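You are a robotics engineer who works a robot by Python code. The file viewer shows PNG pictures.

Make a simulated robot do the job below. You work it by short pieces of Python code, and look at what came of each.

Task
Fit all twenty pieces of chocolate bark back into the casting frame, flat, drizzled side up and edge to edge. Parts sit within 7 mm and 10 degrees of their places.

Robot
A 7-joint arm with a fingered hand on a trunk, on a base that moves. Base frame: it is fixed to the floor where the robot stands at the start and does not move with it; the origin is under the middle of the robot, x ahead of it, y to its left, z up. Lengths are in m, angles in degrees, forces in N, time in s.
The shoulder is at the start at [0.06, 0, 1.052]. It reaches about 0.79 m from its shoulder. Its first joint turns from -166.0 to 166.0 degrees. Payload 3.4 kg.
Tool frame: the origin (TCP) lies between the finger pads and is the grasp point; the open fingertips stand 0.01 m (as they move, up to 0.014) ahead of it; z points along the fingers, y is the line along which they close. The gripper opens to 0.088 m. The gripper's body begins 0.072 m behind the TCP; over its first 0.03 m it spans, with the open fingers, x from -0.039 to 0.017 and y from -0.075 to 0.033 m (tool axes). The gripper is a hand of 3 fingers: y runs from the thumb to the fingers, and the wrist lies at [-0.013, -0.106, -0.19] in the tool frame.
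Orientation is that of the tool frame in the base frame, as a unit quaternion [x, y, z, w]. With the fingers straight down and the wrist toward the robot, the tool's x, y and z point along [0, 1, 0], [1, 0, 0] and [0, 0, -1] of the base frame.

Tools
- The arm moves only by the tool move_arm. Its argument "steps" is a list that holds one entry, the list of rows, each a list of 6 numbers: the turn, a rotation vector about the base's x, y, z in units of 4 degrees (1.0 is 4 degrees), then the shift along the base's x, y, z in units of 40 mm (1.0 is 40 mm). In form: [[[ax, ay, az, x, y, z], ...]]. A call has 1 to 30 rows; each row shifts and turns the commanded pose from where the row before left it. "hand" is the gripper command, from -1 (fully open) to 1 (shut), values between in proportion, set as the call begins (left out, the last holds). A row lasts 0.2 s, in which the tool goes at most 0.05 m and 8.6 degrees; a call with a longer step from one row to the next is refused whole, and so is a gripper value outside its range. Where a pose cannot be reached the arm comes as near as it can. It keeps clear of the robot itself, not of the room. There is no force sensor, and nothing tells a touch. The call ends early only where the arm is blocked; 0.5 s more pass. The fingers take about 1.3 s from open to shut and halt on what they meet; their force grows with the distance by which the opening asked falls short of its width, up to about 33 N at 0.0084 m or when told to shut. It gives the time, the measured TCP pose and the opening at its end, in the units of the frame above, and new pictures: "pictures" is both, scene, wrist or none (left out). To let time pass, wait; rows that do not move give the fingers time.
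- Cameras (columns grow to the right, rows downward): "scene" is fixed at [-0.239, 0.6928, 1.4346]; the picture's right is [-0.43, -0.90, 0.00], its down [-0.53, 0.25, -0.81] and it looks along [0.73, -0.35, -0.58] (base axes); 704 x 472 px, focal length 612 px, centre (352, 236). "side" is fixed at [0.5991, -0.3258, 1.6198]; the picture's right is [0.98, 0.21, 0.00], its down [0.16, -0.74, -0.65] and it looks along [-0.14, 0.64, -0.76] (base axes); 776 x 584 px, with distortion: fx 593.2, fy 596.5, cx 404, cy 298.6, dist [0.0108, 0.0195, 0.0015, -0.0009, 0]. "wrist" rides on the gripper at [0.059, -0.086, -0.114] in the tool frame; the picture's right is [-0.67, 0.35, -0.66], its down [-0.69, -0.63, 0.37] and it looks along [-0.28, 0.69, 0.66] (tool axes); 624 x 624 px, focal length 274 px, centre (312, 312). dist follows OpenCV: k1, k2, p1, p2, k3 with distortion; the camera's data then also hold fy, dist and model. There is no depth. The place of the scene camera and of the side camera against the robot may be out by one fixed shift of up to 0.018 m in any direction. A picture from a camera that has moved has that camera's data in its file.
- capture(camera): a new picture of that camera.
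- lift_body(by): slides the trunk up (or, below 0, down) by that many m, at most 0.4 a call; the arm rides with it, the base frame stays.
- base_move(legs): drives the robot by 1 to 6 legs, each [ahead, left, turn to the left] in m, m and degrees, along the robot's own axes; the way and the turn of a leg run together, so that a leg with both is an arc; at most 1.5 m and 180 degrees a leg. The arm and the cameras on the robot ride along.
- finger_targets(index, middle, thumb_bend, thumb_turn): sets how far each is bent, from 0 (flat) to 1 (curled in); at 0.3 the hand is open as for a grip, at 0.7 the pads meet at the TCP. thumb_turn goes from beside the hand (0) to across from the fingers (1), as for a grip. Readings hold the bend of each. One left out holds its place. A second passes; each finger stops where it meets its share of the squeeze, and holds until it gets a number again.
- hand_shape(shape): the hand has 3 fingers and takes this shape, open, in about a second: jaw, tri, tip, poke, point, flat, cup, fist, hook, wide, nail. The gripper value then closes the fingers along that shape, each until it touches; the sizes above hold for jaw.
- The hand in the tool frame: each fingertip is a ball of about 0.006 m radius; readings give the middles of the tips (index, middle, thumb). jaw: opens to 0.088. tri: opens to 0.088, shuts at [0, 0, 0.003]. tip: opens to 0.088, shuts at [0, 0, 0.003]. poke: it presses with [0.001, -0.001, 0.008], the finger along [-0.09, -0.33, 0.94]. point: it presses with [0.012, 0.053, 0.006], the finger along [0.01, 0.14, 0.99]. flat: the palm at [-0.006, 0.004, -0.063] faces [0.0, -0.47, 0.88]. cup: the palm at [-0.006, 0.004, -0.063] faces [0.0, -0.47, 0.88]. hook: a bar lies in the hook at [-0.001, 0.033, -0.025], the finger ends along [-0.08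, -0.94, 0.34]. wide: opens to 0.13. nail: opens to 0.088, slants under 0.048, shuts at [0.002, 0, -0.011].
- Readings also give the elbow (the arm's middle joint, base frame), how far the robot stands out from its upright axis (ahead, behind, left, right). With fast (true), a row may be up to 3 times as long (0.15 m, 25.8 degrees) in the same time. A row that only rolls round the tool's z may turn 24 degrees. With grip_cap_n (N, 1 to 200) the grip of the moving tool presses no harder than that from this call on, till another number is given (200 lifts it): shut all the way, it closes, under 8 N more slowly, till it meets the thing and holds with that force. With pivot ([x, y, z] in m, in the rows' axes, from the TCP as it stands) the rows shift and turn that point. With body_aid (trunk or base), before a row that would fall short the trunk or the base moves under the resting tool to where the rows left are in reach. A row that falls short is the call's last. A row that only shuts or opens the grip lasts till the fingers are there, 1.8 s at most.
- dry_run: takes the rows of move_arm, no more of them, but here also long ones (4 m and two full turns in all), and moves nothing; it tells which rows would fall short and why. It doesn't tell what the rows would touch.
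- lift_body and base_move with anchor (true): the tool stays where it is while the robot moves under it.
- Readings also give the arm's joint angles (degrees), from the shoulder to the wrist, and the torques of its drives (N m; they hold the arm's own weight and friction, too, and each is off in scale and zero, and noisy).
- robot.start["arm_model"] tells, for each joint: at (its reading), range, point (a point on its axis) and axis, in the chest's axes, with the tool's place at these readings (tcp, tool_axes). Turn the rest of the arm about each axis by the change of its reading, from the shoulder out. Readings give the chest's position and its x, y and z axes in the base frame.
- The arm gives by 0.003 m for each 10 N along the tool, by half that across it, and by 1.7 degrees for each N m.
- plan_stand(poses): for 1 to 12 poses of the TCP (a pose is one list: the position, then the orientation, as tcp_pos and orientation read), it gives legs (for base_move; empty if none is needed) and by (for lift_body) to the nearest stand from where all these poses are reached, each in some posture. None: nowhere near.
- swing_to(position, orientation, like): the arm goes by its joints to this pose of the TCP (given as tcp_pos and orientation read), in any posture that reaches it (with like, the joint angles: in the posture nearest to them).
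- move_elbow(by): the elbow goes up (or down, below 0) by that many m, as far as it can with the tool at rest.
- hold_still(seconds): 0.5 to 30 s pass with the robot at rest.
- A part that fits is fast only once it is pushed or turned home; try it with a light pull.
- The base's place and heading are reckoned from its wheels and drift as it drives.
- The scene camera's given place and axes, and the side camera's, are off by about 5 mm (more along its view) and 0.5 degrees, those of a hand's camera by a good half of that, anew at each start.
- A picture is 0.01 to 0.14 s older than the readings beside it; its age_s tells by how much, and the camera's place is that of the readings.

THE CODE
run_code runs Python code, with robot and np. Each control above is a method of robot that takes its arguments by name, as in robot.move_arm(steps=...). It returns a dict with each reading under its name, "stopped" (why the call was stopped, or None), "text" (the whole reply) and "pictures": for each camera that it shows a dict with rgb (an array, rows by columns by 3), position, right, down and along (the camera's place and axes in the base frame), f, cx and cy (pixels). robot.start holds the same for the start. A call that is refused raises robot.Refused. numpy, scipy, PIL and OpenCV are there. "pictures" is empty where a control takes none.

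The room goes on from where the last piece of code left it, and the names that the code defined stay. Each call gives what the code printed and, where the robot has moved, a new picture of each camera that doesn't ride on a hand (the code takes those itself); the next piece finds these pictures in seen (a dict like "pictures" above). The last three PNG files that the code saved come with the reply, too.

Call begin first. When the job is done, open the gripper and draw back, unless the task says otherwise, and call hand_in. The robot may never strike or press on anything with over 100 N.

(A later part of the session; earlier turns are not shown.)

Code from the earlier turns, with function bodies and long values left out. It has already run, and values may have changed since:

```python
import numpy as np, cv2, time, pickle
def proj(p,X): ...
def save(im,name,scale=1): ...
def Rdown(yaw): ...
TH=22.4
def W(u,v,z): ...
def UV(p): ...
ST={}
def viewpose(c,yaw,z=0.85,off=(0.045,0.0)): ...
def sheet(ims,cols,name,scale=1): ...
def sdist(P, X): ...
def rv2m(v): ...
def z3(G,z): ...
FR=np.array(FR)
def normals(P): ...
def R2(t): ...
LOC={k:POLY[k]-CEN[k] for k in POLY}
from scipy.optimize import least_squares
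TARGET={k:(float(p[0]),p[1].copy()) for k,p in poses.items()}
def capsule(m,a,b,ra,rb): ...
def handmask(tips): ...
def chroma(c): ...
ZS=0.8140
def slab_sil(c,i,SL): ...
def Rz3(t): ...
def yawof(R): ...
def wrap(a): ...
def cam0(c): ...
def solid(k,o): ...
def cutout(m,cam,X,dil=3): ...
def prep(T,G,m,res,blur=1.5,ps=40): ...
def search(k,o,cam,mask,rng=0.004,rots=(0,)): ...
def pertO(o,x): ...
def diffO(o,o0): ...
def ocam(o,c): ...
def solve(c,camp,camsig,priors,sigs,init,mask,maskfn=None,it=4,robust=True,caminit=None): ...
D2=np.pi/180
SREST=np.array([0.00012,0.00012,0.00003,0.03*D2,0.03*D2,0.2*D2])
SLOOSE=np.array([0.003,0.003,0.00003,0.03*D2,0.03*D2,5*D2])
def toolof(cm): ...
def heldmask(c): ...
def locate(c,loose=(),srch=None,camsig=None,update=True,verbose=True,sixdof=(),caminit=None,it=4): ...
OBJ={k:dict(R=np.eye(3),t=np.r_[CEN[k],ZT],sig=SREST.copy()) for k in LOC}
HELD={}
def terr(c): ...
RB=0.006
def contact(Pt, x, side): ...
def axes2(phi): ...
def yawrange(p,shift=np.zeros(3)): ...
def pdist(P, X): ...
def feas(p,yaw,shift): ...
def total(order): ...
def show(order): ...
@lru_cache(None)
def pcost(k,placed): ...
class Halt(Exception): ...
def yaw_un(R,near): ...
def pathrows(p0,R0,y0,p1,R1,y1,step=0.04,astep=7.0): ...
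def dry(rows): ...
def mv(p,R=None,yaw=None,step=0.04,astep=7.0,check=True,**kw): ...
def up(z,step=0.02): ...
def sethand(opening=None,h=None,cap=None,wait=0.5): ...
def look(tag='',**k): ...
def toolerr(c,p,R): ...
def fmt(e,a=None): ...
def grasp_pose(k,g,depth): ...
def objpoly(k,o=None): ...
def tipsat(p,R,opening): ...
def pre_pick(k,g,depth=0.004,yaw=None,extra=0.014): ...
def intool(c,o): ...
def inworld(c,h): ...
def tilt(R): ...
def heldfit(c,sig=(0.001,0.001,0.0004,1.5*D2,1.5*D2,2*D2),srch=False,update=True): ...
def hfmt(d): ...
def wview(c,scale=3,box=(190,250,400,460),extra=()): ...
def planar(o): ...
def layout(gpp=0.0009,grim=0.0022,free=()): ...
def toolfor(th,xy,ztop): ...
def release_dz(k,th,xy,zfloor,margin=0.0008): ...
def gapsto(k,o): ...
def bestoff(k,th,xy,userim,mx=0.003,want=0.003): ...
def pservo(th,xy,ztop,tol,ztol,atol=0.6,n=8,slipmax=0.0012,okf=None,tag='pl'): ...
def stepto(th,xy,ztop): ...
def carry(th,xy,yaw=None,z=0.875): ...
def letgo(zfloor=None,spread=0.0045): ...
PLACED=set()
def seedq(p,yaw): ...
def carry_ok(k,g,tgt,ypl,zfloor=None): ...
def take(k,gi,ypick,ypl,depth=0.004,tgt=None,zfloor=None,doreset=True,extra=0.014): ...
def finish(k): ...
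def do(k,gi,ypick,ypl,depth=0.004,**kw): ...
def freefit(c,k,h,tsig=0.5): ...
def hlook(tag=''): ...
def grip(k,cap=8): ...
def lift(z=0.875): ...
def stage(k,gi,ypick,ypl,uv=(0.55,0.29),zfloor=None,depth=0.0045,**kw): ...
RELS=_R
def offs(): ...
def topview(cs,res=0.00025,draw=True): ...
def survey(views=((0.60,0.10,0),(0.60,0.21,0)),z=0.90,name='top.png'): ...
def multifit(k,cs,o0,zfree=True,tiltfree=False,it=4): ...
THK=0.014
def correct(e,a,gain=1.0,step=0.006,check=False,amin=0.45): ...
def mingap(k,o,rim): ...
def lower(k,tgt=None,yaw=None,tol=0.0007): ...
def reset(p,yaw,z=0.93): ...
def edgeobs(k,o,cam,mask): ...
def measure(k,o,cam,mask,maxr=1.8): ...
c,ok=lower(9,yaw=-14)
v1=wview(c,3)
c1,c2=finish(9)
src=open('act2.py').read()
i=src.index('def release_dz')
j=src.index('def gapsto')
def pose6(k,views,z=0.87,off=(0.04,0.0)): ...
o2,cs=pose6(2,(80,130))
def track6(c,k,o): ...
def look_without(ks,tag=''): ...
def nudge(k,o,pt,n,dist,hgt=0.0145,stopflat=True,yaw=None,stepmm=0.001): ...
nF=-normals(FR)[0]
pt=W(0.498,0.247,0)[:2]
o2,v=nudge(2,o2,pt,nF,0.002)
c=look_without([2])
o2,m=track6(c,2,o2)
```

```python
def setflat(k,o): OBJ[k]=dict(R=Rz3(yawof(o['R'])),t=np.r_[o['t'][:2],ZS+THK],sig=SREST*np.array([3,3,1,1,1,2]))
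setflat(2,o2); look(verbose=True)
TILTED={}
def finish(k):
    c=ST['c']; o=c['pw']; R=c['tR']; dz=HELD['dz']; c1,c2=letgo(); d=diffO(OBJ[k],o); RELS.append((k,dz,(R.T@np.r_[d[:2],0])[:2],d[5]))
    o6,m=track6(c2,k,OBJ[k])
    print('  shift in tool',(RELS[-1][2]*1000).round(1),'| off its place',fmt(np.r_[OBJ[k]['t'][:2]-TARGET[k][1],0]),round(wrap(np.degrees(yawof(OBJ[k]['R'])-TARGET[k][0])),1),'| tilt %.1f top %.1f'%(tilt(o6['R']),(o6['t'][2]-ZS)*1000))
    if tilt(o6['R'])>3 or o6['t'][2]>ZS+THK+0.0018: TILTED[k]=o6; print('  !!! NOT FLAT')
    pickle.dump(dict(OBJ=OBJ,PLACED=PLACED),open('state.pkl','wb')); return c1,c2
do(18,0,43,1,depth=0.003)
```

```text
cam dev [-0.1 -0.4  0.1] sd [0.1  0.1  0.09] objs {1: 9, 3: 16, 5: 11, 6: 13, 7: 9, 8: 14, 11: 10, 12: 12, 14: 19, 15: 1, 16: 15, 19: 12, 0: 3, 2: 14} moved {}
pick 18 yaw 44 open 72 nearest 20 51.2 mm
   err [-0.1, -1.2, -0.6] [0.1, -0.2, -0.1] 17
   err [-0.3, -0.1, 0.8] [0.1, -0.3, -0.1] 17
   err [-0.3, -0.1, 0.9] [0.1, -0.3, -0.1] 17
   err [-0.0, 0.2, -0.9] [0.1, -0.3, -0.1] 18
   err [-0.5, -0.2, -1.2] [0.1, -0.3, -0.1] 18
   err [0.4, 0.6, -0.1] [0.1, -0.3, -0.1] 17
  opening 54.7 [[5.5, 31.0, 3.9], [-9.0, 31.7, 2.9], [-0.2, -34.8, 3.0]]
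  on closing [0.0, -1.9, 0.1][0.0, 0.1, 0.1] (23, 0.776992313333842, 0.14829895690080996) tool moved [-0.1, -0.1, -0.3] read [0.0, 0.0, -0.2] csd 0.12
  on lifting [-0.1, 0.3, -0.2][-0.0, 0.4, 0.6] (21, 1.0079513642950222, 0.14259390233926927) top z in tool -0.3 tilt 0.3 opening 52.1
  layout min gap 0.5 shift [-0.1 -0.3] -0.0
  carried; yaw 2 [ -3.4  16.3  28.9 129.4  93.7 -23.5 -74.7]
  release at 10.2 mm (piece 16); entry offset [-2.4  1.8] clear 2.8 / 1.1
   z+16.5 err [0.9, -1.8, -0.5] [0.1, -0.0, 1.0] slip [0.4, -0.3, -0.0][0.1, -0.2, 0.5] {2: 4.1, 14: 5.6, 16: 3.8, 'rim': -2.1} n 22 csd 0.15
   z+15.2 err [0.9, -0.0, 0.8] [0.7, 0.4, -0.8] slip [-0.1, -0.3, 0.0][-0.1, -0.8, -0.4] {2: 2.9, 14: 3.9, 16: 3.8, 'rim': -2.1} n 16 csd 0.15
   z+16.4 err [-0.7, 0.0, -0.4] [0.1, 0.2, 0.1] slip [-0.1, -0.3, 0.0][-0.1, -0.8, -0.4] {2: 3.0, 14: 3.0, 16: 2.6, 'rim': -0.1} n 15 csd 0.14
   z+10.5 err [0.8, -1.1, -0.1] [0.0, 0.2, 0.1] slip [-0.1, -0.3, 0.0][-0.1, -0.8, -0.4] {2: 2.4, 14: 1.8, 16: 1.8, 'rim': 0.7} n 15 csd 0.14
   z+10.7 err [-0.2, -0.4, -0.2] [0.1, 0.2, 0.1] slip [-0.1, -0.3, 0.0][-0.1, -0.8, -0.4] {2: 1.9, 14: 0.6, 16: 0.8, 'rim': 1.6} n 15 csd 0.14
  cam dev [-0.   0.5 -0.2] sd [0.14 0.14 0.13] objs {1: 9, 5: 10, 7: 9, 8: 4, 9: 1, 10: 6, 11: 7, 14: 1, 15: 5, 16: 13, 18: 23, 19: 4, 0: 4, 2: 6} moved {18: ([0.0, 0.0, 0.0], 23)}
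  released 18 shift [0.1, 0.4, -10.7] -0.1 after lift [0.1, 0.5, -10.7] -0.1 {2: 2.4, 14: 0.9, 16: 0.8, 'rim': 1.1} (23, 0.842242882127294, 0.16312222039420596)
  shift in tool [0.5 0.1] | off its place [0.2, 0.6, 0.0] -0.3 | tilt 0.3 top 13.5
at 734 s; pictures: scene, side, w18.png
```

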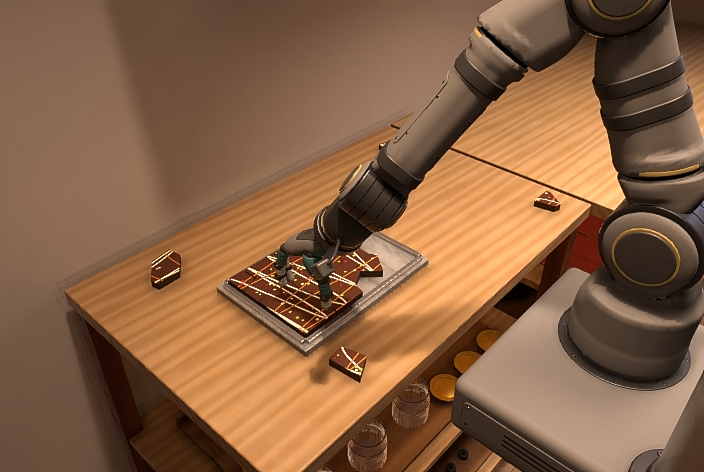

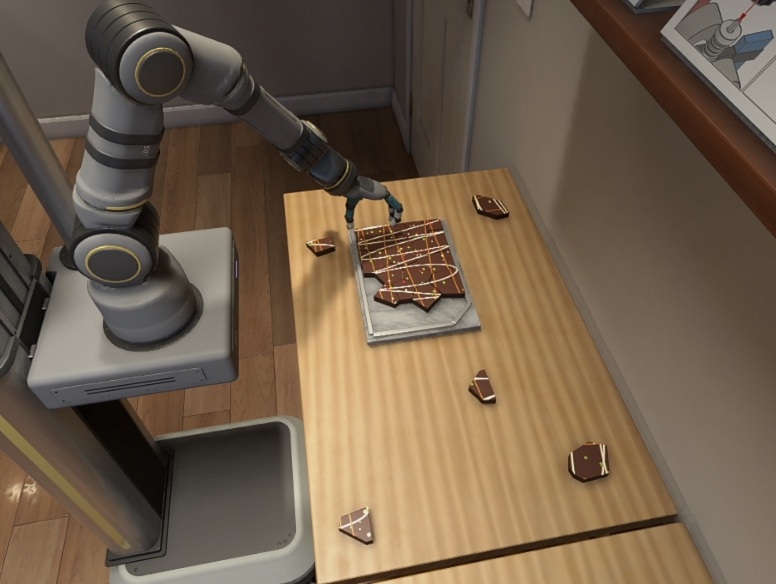

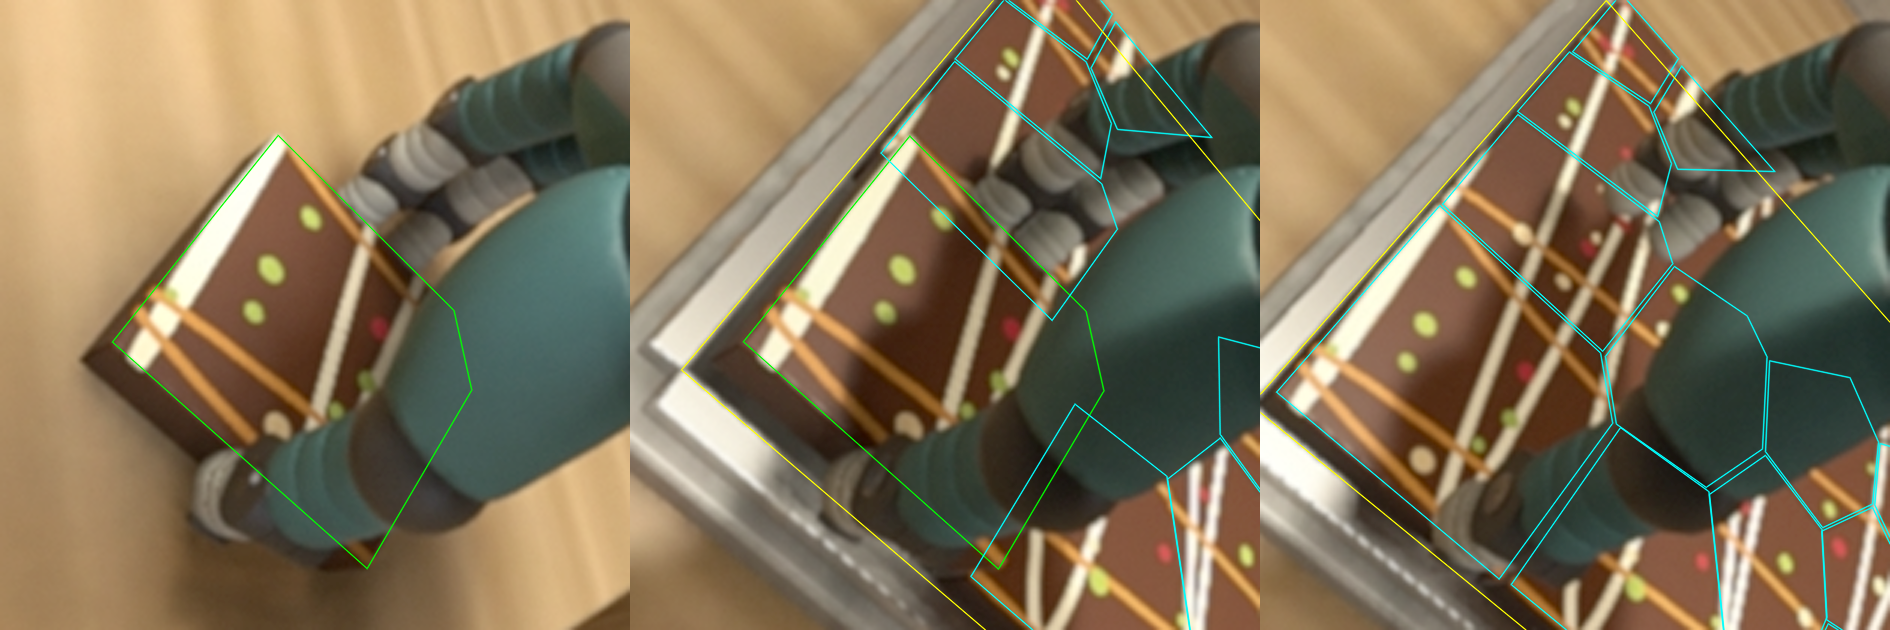

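```python
cs=survey(((0.60,0.24,10),(0.57,0.09,10)))
cg=take(13,1,-88,88,depth=0.003); save(wview(cg,4),'w.png')
```

```text
cam dev [ 1.2 -0.3 -0.7] sd [0.17 0.19 0.08] objs {1: 9, 3: 15, 6: 1, 7: 9, 8: 13, 9: 6, 10: 6, 11: 10, 12: 13, 14: 19, 15: 10, 16: 16, 18: 24, 19: 7, 0: 10, 2: 14} moved {}
  cam dev [-0.   1.  -0.1] sd [0.12 0.09 0.11] objs {1: 9, 3: 16, 6: 13, 7: 9, 8: 14, 9: 6, 10: 6, 11: 10, 12: 13, 13: 5, 14: 19, 15: 10, 16: 13, 19: 12, 0: 16, 2: 3} moved {}
off {1: [0.2, -0.7, 1.2], 2: [0.9, -1.0, 0.4], 3: [-0.8, -0.9, -0.1], 6: [0.9, 0.4, -0.1], 7: [-0.5, 0.4, 0.6], 8: [-0.2, 0.3, -0.1], 9: [-0.8, -1.1, 0.5], 10: [0.4, 0.3, 0.5], 11: [-0.3, -0.6, 0.4], 12: [-0.6, -0.1, 0.1], 14: [-0.1, 0.3, 0.2], 15: [-0.0, 1.0, -0.1], 16: [0.1, 0.3, -0.2], 18: [0.3, 0.7, -0.3], 19: [-0.4, -0.1, -0.0]}
gaps {(18, 0): [1.4, 1.0], (14, 16): [0.9, 1.4], (14, 18): [1.4, 1.1], (14, 19): [1.5, 1.4], (2, 18): [2.4, 3.0], (2, 0): [2.5, 2.9], (2, 11): [0.0, 0.1], (2, 14): [0.5, 0.2], (16, 0): [1.4, 1.7], (16, 18): [0.7, 0.7], (15, 0): [0.9, 0.7], (15, 16): [0.9, 1.3], (10, 0): [1.2, 1.4], (10, 15): [0.9, 1.4], (11, 19): [0.7, 0.9], (11, 14): [1.9, 1.9], (12, 16): [0.7, 0.6], (12, 14): [0.3, 0.6], (12, 0): [2.4, 2.4], (12, 15): [2.1, 2.0], (9, 10): [2.5, 2.5], (9, 15): [1.3, 1.9], (9, 12): [0.1, 0.3], (9, 0): [2.3, 2.7], (3, 12): [1.9, 1.7], (3, 14): [0.9, 0.9], (3, 19): [0.3, 0.3], (3, 6): [0.1, -0.1], (3, 0): [2.7, 2.4], (6, 0): [0.8, 0.7], (6, 19): [1.9, 2.0], (6, 8): [2.2, 2.1], (8, 19): [0.7, 1.0], (7, 8): [1.1, 1.6], (7, 19): [0.7, 0.8], (7, 11): [-0.0, 0.1], (1, 7): [0.3, 0.7], (1, 11): [1.4, 0.9]}
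pick 13 yaw -88 open 71 nearest slab 69.2 mm
   err [-0.6, -1.2, 0.0] [0.1, 0.1, -0.3] 5
   err [-0.7, 0.2, 0.9] [0.1, 0.1, -0.1] 5
   err [0.7, -0.4, -0.9] [-0.0, -0.0, -0.2] 5
   err [1.2, 0.1, -0.6] [0.1, -0.1, -0.1] 6
   err [-0.7, 0.4, -0.4] [-0.0, 0.1, -0.2] 5
  opening 49.3 [[5.3, 30.6, 3.4], [-10.4, 29.0, 2.9], [0.0, -32.7, 1.7]]
  on closing [1.4, -0.3, -0.0][-0.1, -0.0, -0.5] (3, 0.1916324200999216, 0.11472748381424698) tool moved [0.2, -0.5, -0.1] read [-0.0, -0.1, -0.1] csd 0.34
  on lifting [-0.5, -0.1, -0.0][-0.3, -0.2, 0.2] (4, 0.29788336838038015, 0.12312414073207421) top z in tool 0.2 tilt 0.4 opening 49.3
at 757 s; pictures: scene, side, top.png, w.png
```

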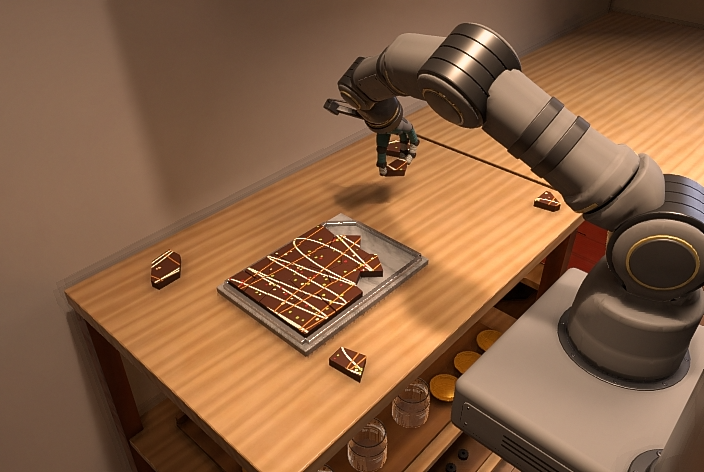

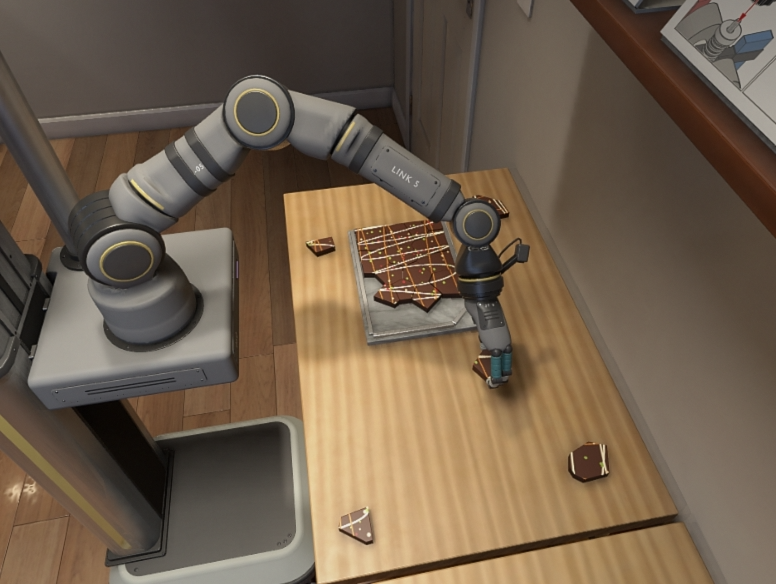

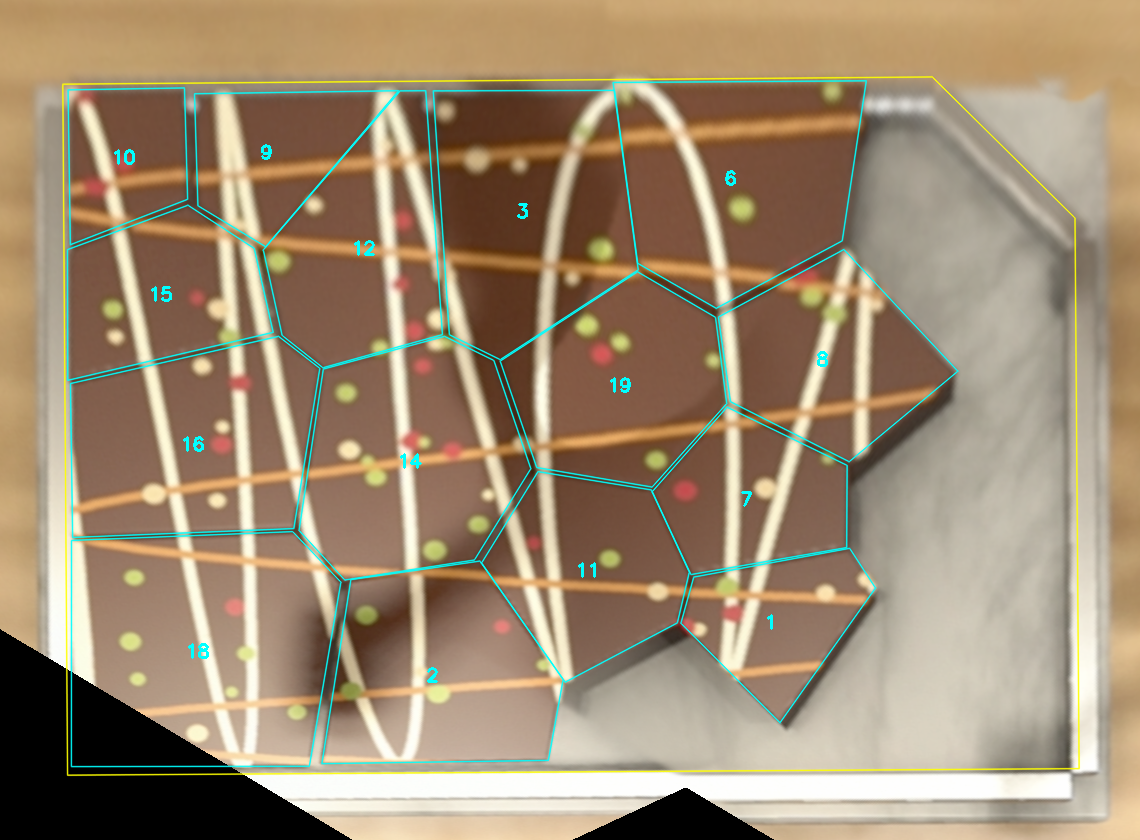

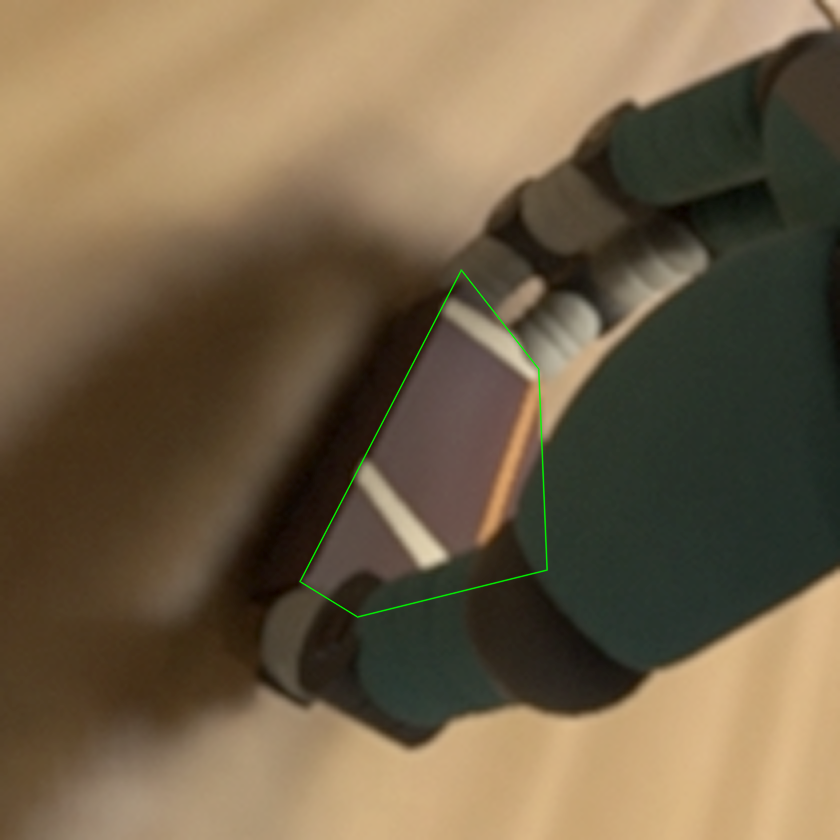

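```python
GPP=0.0009;GRIM=0.0022
c,ok=lower(13,yaw=88); v1=wview(c,3); save(v1,'w13.png')
if not ok: raise Halt('not settled')
c1,c2=finish(13); sheet([v1,wview(c2,3)],2,'w13.png')
```

```text
layout min gap 0.4 shift [ 0.3 -0.8] 0.3
  carried; yaw 89 [ 71.3  71.1  83.5 116.4 -43.2  53.8 -60.4]
  release at 9.8 mm (piece 2); entry offset [-2.8 -1.2] clear 1.9 / 1.1
   z+15.3 err [-0.3, -0.7, 0.7] [-0.2, -0.0, 0.1] slip [0.7, -0.8, -0.0][-0.3, -0.0, 1.7] {1: 2.1, 2: 1.8, 11: 2.9, 'rim': -0.5} n 3 csd 0.14
   z+10.2 err [0.3, 0.9, -0.2] [-0.1, -0.1, -2.8] slip [0.8, -0.5, -0.0][-0.2, 0.1, -0.7] {1: 0.5, 2: 1.9, 11: 0.7, 'rim': 0.3} n 6 csd 0.14
   z+10.0 err [-0.2, 0.0, -0.0] [-0.2, -0.0, -1.0] slip [0.8, -0.5, -0.0][-0.2, 0.1, -1.2] {1: 1.2, 2: 1.0, 11: 0.3, 'rim': 1.6} n 8 csd 0.13
   z+9.9 err [-0.8, -0.7, 0.1] [-0.1, -0.0, 0.1] slip [0.9, -0.4, -0.0][-0.2, 0.1, -1.2] {1: 1.1, 2: 0.1, 11: -0.4, 'rim': 2.7} n 6 csd 0.13
   z+9.9 err [0.6, 0.1, 0.0] [-0.2, 0.1, 1.6] slip [1.5, -0.7, 0.0][-0.2, 0.0, 0.2] {1: 1.1, 2: 0.6, 11: 0.7, 'rim': 0.8} n 8 csd 0.13
Traceback (most recent call last):
  File "code72", line 2, in <module>
    c,ok=lower(13,yaw=88); v1=wview(c,3); save(v1,'w13.png')
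         ~~~~~^^^^^^^^^^^
Halt: piece moved in the hand
at 769 s; pictures: scene, side
```

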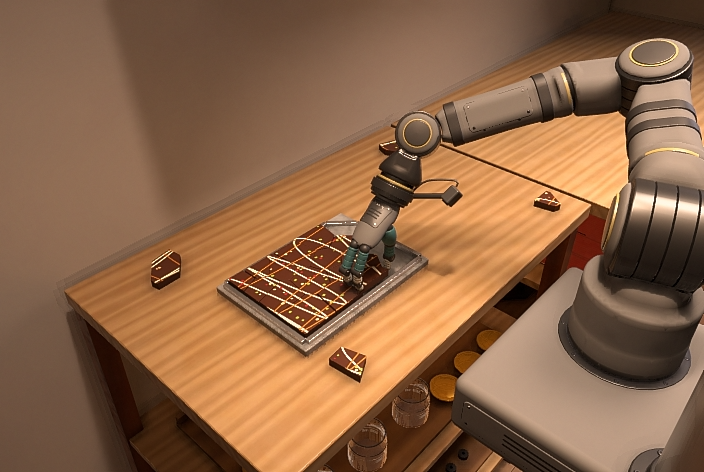

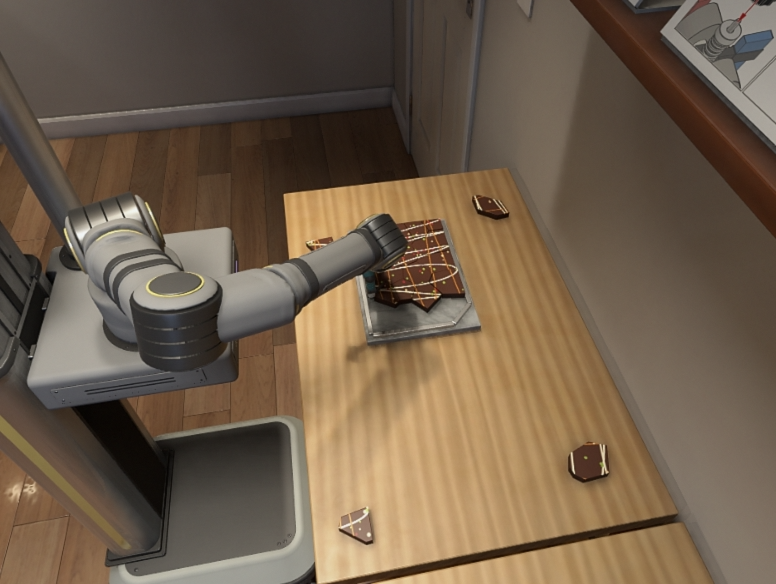

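```python
v0=wview(ST['c'],4); HELD['o0']=dict(R=HELD['o']['R'],t=np.r_[HELD['o']['t'][:2],HELD['o0']['t'][2]])
th,xy=HELD['tgt']
c,ok=pservo(th,xy,ZS+THK+HELD['dz'],0.0008,0.0007,1.2,n=6,slipmax=0.002,okf=lambda o:mingap(13,o,True)[1]>0.0016); print(ok)
sheet([v0,wview(c,4)],2,'w.png')
```

```text
z+9.9 err [0.6, 0.1, -0.2] [-0.3, -0.0, 1.4] slip [0.0, 0.0, -0.0][-0.2, 0.0, -0.2] {1: 1.1, 2: 0.7, 11: 0.7, 'rim': 0.9} n 8 csd 0.13
   z+9.9 err [1.3, 0.2, -0.2] [-0.4, 0.0, 1.5] slip [0.3, -0.0, -0.0][-0.2, -0.0, 0.8] {1: 1.6, 2: 0.9, 11: 1.4, 'rim': 0.2} n 4 csd 0.13
   z+10.5 err [-1.1, 0.1, -0.7] [-0.3, 0.1, -0.9] slip [0.4, -0.1, 0.0][-0.1, -0.1, 0.0] {1: 0.5, 2: 0.9, 11: -0.5, 'rim': 2.6} n 9 csd 0.13
   z+9.9 err [0.5, -0.3, -0.2] [-0.4, 0.1, -0.6] slip [0.2, -0.1, 0.0][-0.1, -0.1, -0.1] {1: 1.9, 2: 0.9, 11: 0.9, 'rim': 1.1} n 9 csd 0.13
   z+9.8 err [-0.6, -0.1, -0.1] [-0.4, 0.0, -0.8] slip [-0.7, 0.1, -0.0][-0.2, -0.0, -0.8] {1: 1.0, 2: 0.8, 11: -0.1, 'rim': 2.1} n 7 csd 0.13
True
at 771 s; pictures: scene, side, w.png
```

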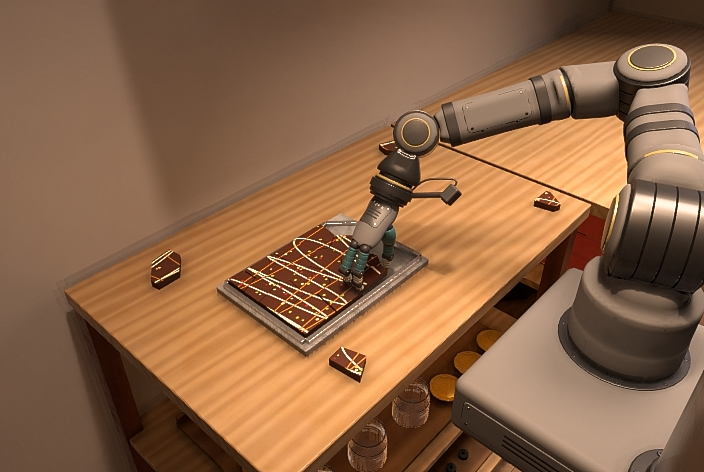

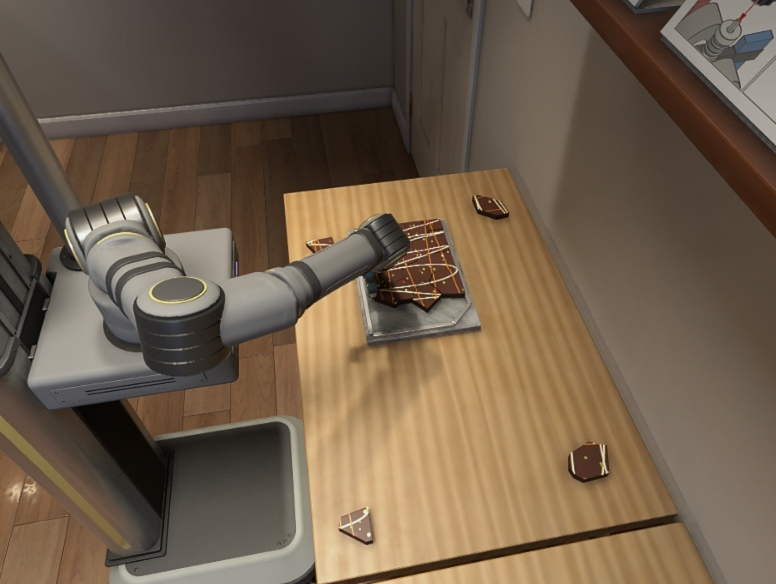

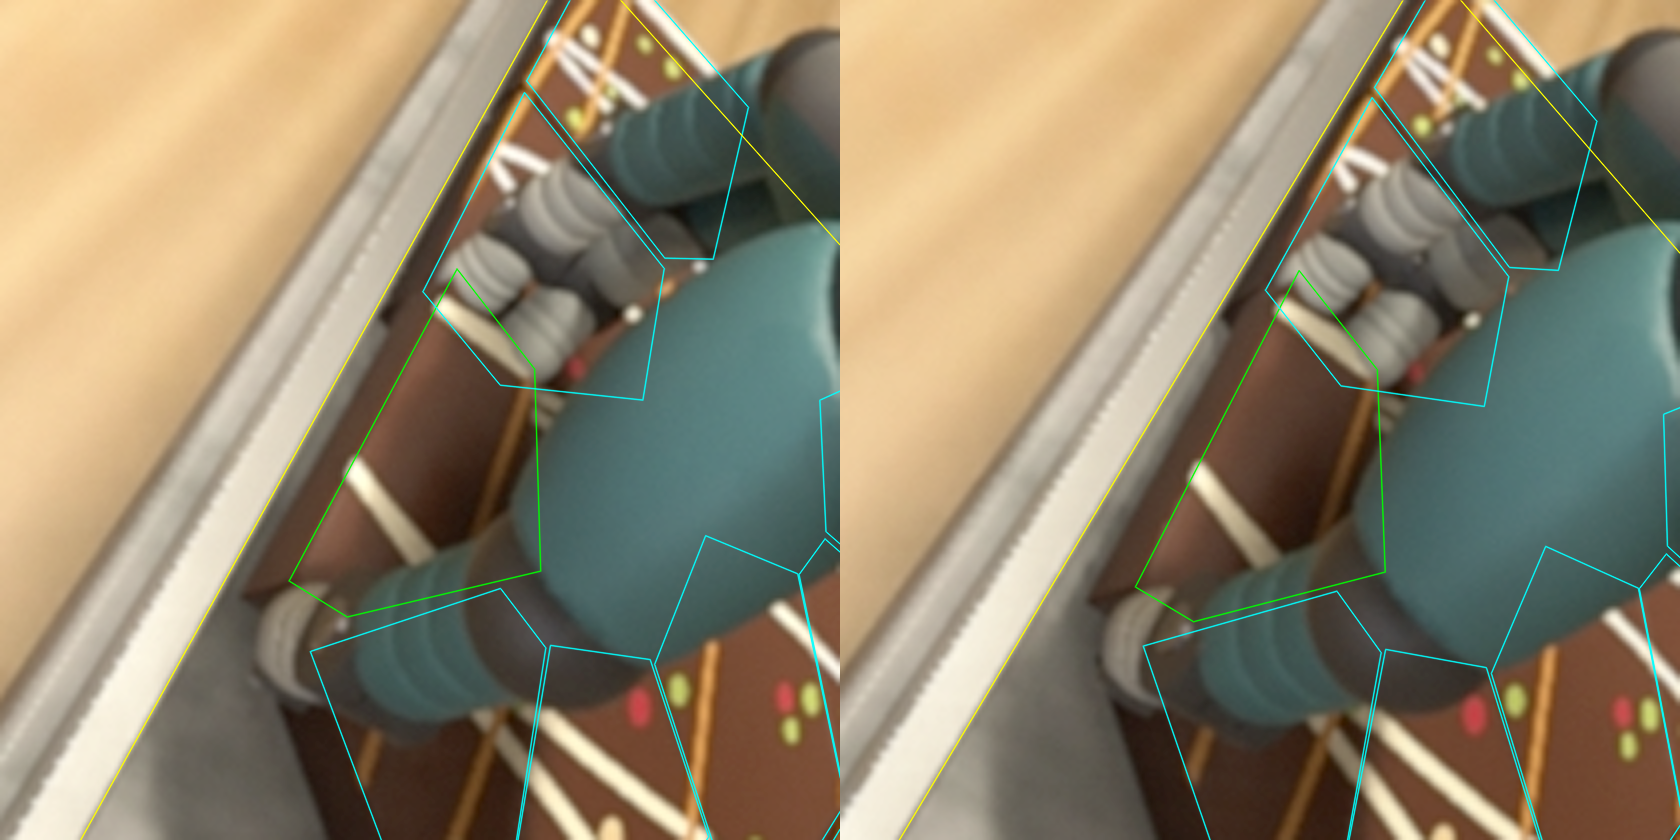

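```python
c1,c2=finish(13); sheet([wview(c1,4),wview(c2,4)],2,'w13.png')
```

```text
cam dev [-0.9  0.4 -0.5] sd [0.14 0.13 0.14] objs {1: 4, 3: 15, 5: 11, 6: 13, 7: 8, 8: 14, 11: 4, 12: 3, 13: 9, 18: 9, 19: 6, 0: 6, 2: 9} moved {13: ([-0.1, -0.8, -0.1], 9), 2: ([-0.5, -0.5, -0.7], 9)}
  released 13 shift [-0.2, 3.3, -9.8] -1.3 after lift [-0.3, 2.5, -9.8] -1.3 {1: 3.1, 2: -2.2, 11: -0.9, 'rim': 2.3} (9, 0.5039967575504912, 0.3093246529418147)
  shift in tool [0.4 2.4] | off its place [0.6, 1.8, 0.0] -0.1 | tilt 9.7 top 30.0
  !!! NOT FLAT
at 774 s; pictures: scene, side, w13.png
```

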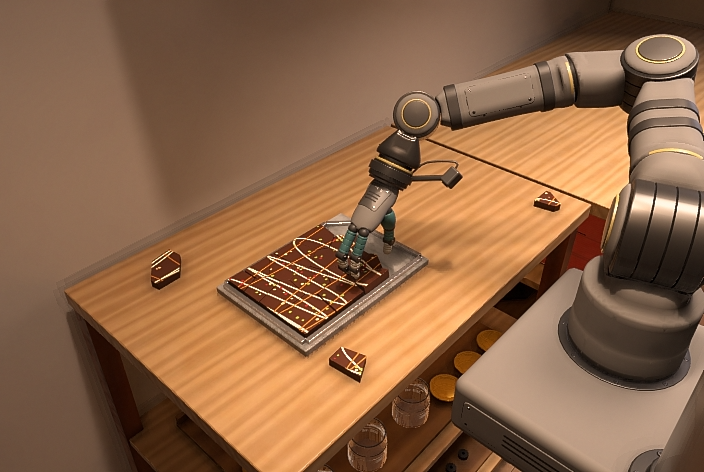

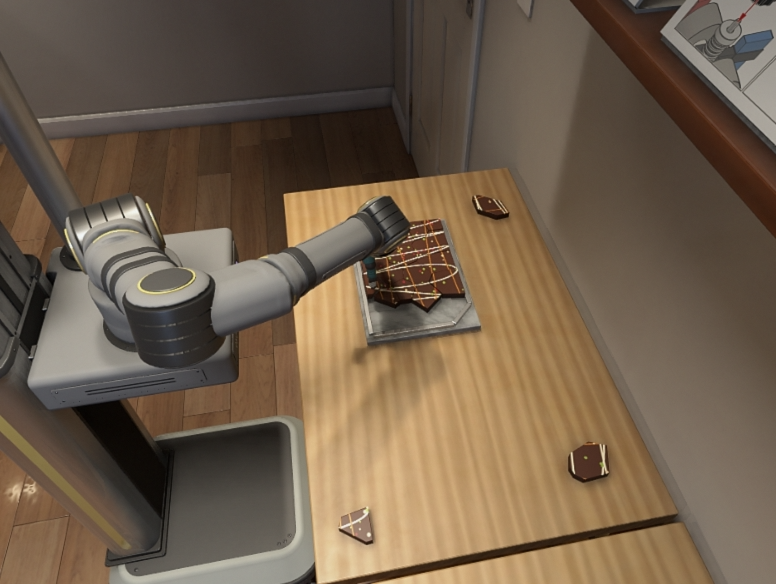

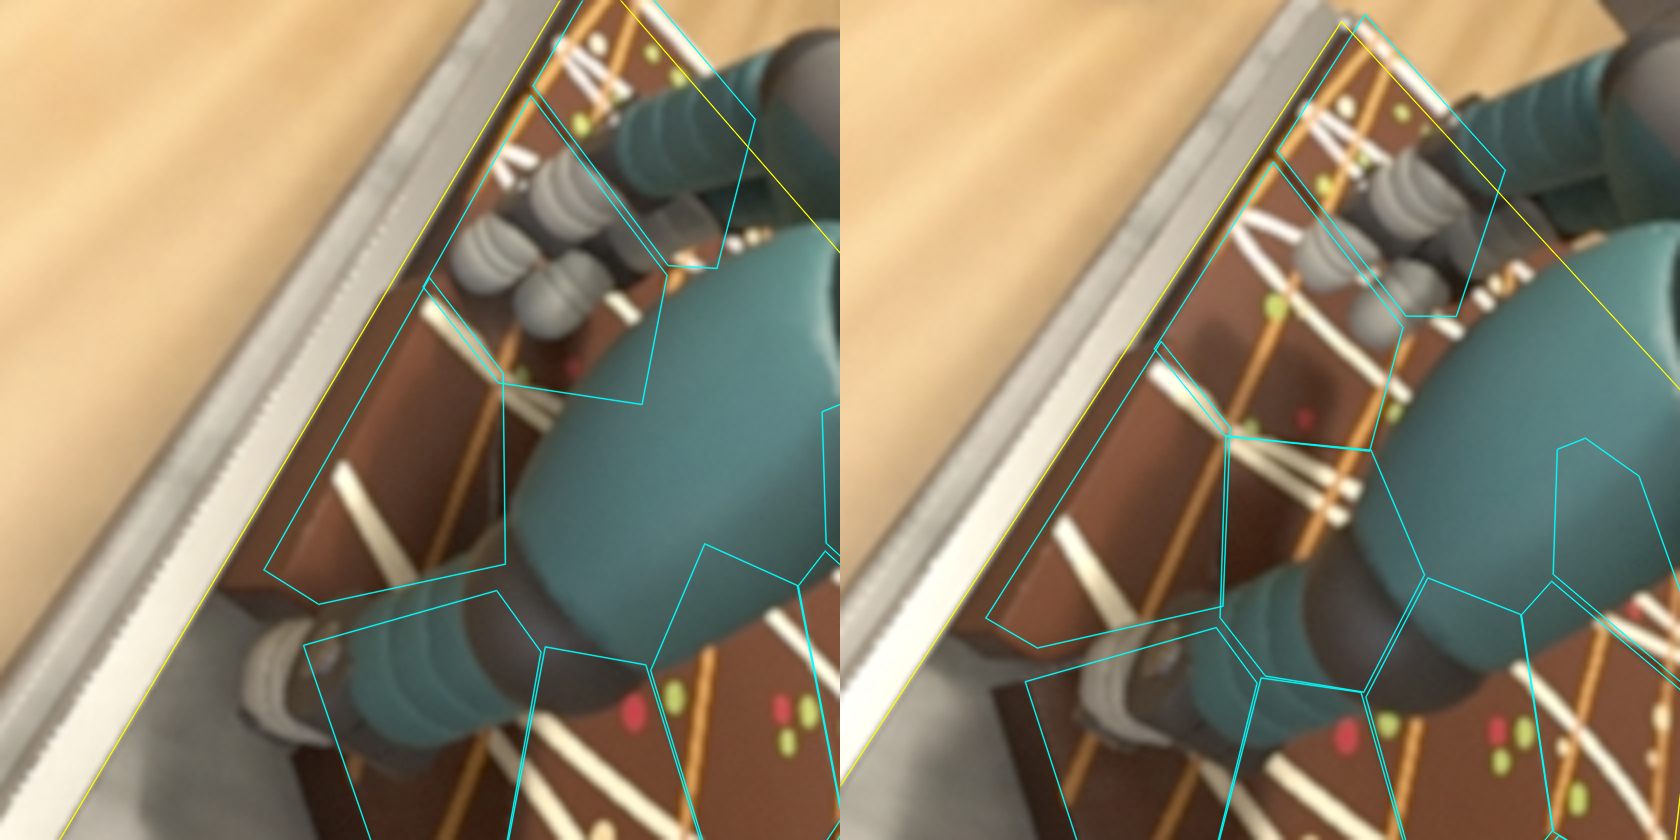

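```python
def multifit(k,cs,o0,zfree=True,tiltfree=False,it=4,zs=0.003):
    o=dict(R=o0['R'].copy(),t=o0['t'].copy()); zp=o0['t'][2]
    for t in range(it):
        M=[]
        for c in cs:
            ob=measure(k,o,c['cam'],c['mask'])
            if len(ob)>=2: M.append((c['cam'],np.array([x[0] for x in ob]),np.array([x[1] for x in ob]),np.array([x[2] for x in ob])))
        if not M: return o,0,99
        ix=[0,1,5]+([2] if zfree else [])+([3,4] if tiltfree else [])
        def f(x):
            d=np.zeros(6);d[ix]=x*1e-3; p=pertO(o,d)
            return np.r_[np.concatenate([np.einsum('nij,nj->ni',Wm,proj(cam,P@p['R'].T+p['t'])-uv).ravel() for cam,P,uv,Wm in M]),(p['t'][2]-zp)/zs,d[:3]/0.003,d[3:]/(10*D2)]
        s_=least_squares(f,np.zeros(len(ix)),loss='soft_l1',f_scale=2); d=np.zeros(6);d[ix]=s_.x*1e-3; o=pertO(o,d)
    return o,len(M),np.sqrt(np.median(s_.fun[:-7]**2))
def tiltguess(k,nin,deg):
    th,xy=TARGET[k]; ax=np.r_[-nin[1],nin[0],0]; R=rv2m(ax*deg*D2)@Rz3(th); X=z3(LOC[k],-THK)@R.T
    return dict(R=R,t=np.r_[xy,ZS-X[:,2].min()],sig=SLOOSE.copy())
OBJ[13]=tiltguess(13,nF,12); print(OBJ[13]['t'])
o13,cs=pose6(13,(90,135))
ims=[]
for c in cs:
    c['O'][13]=o13; ims.append(wview(c,3.5,(100,220,350,470)))
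sheet(ims,2,'w.png')
```

```text
[0.4008 0.371  0.8321]
13 views 2 res 0.45 tilt 12.6 bottom corners (u,v,height mm): [[505.6, 160.7, 5.4], [529.7, 185.1, -0.0], [515.1, 212.9, 3.1], [495.5, 216.6, 7.4], [496.6, 159.6, 7.4]] inside rim [ 8.2 32.5 18.1 -1.5 -0.7]
at 777 s; pictures: scene, side, w.png
```

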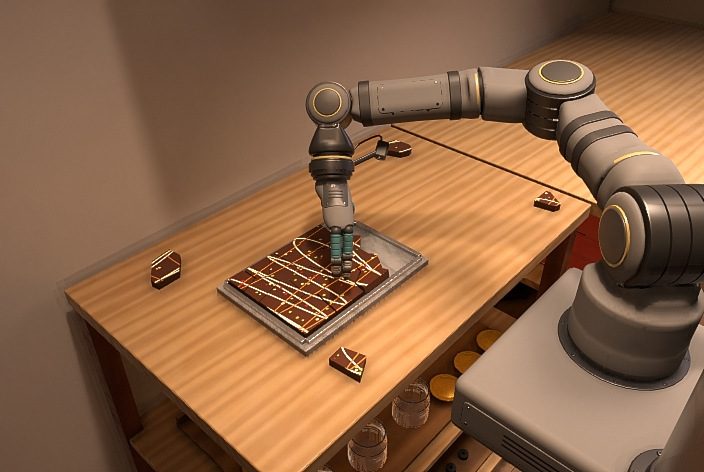

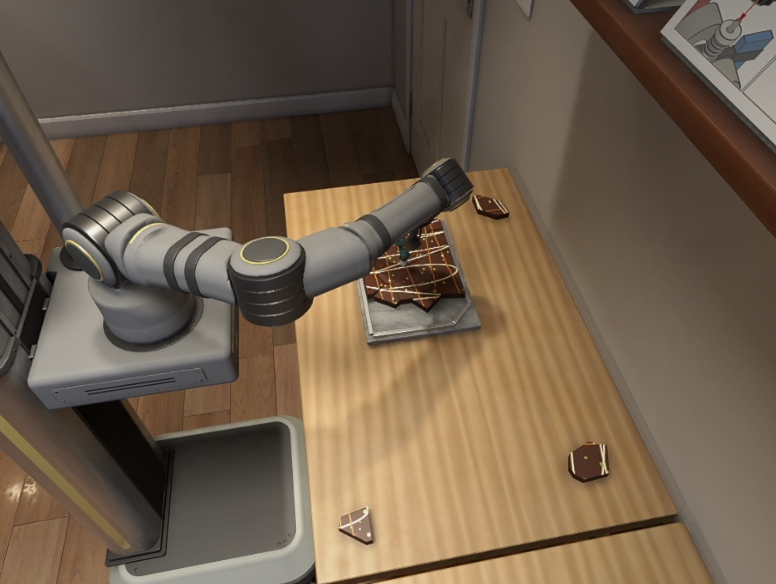

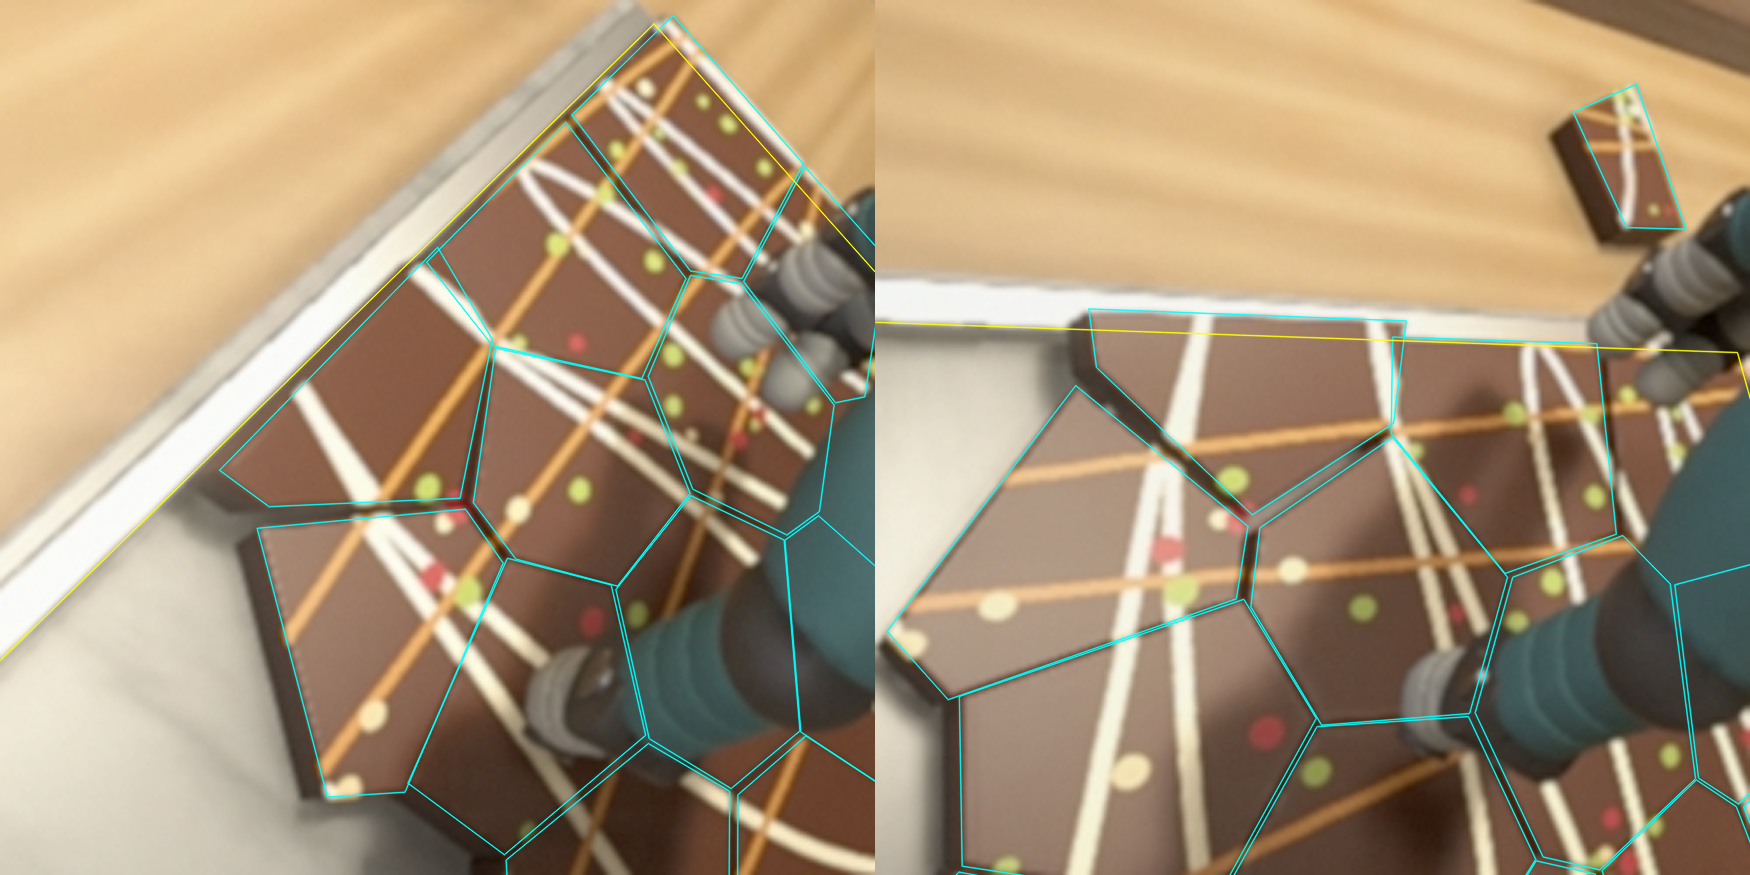

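```python
ZR=0.821
OBJ[13]=dict(o13,sig=SLOOSE.copy())
o13,v=nudge(13,o13,W(0.4976,0.192,0)[:2],nF,0.0035); save(v,'w.png')
c=look_without([13]); o13,m=track6(c,13,o13); print('tilt',tilt(o13['R']),(o13['t'][2]-ZS)*1000,m)
```

```text
ball in -4.1 h 14.5 | tilt 13.8 top z 15.5 res 0.3 off [-0.6, -3.4, 0.0] rim -2.4
   ball in -1.7 h 14.5 | tilt 14.2 top z 14.2 res 0.2 off [-0.9, -4.5, 0.0] rim -2.8
   ball in -0.8 h 14.5 | tilt 14.0 top z 14.7 res 0.2 off [-0.9, -4.2, 0.0] rim -2.8
   ball in 0.2 h 14.4 | tilt 13.6 top z 14.8 res 0.1 off [-0.1, -3.9, 0.0] rim -1.7
   ball in 0.4 h 14.4 | tilt 13.4 top z 15.6 res 0.1 off [0.3, -3.2, 0.0] rim -1.2
   ball in 1.6 h 14.5 | tilt 0.3 top z 14.2 res 0.1 off [0.5, -1.0, 0.0] rim 2.1
tilt 1.0207755881786253 12.451583707216773 0.19746399427469793
at 794 s; pictures: scene, side, w.png
```

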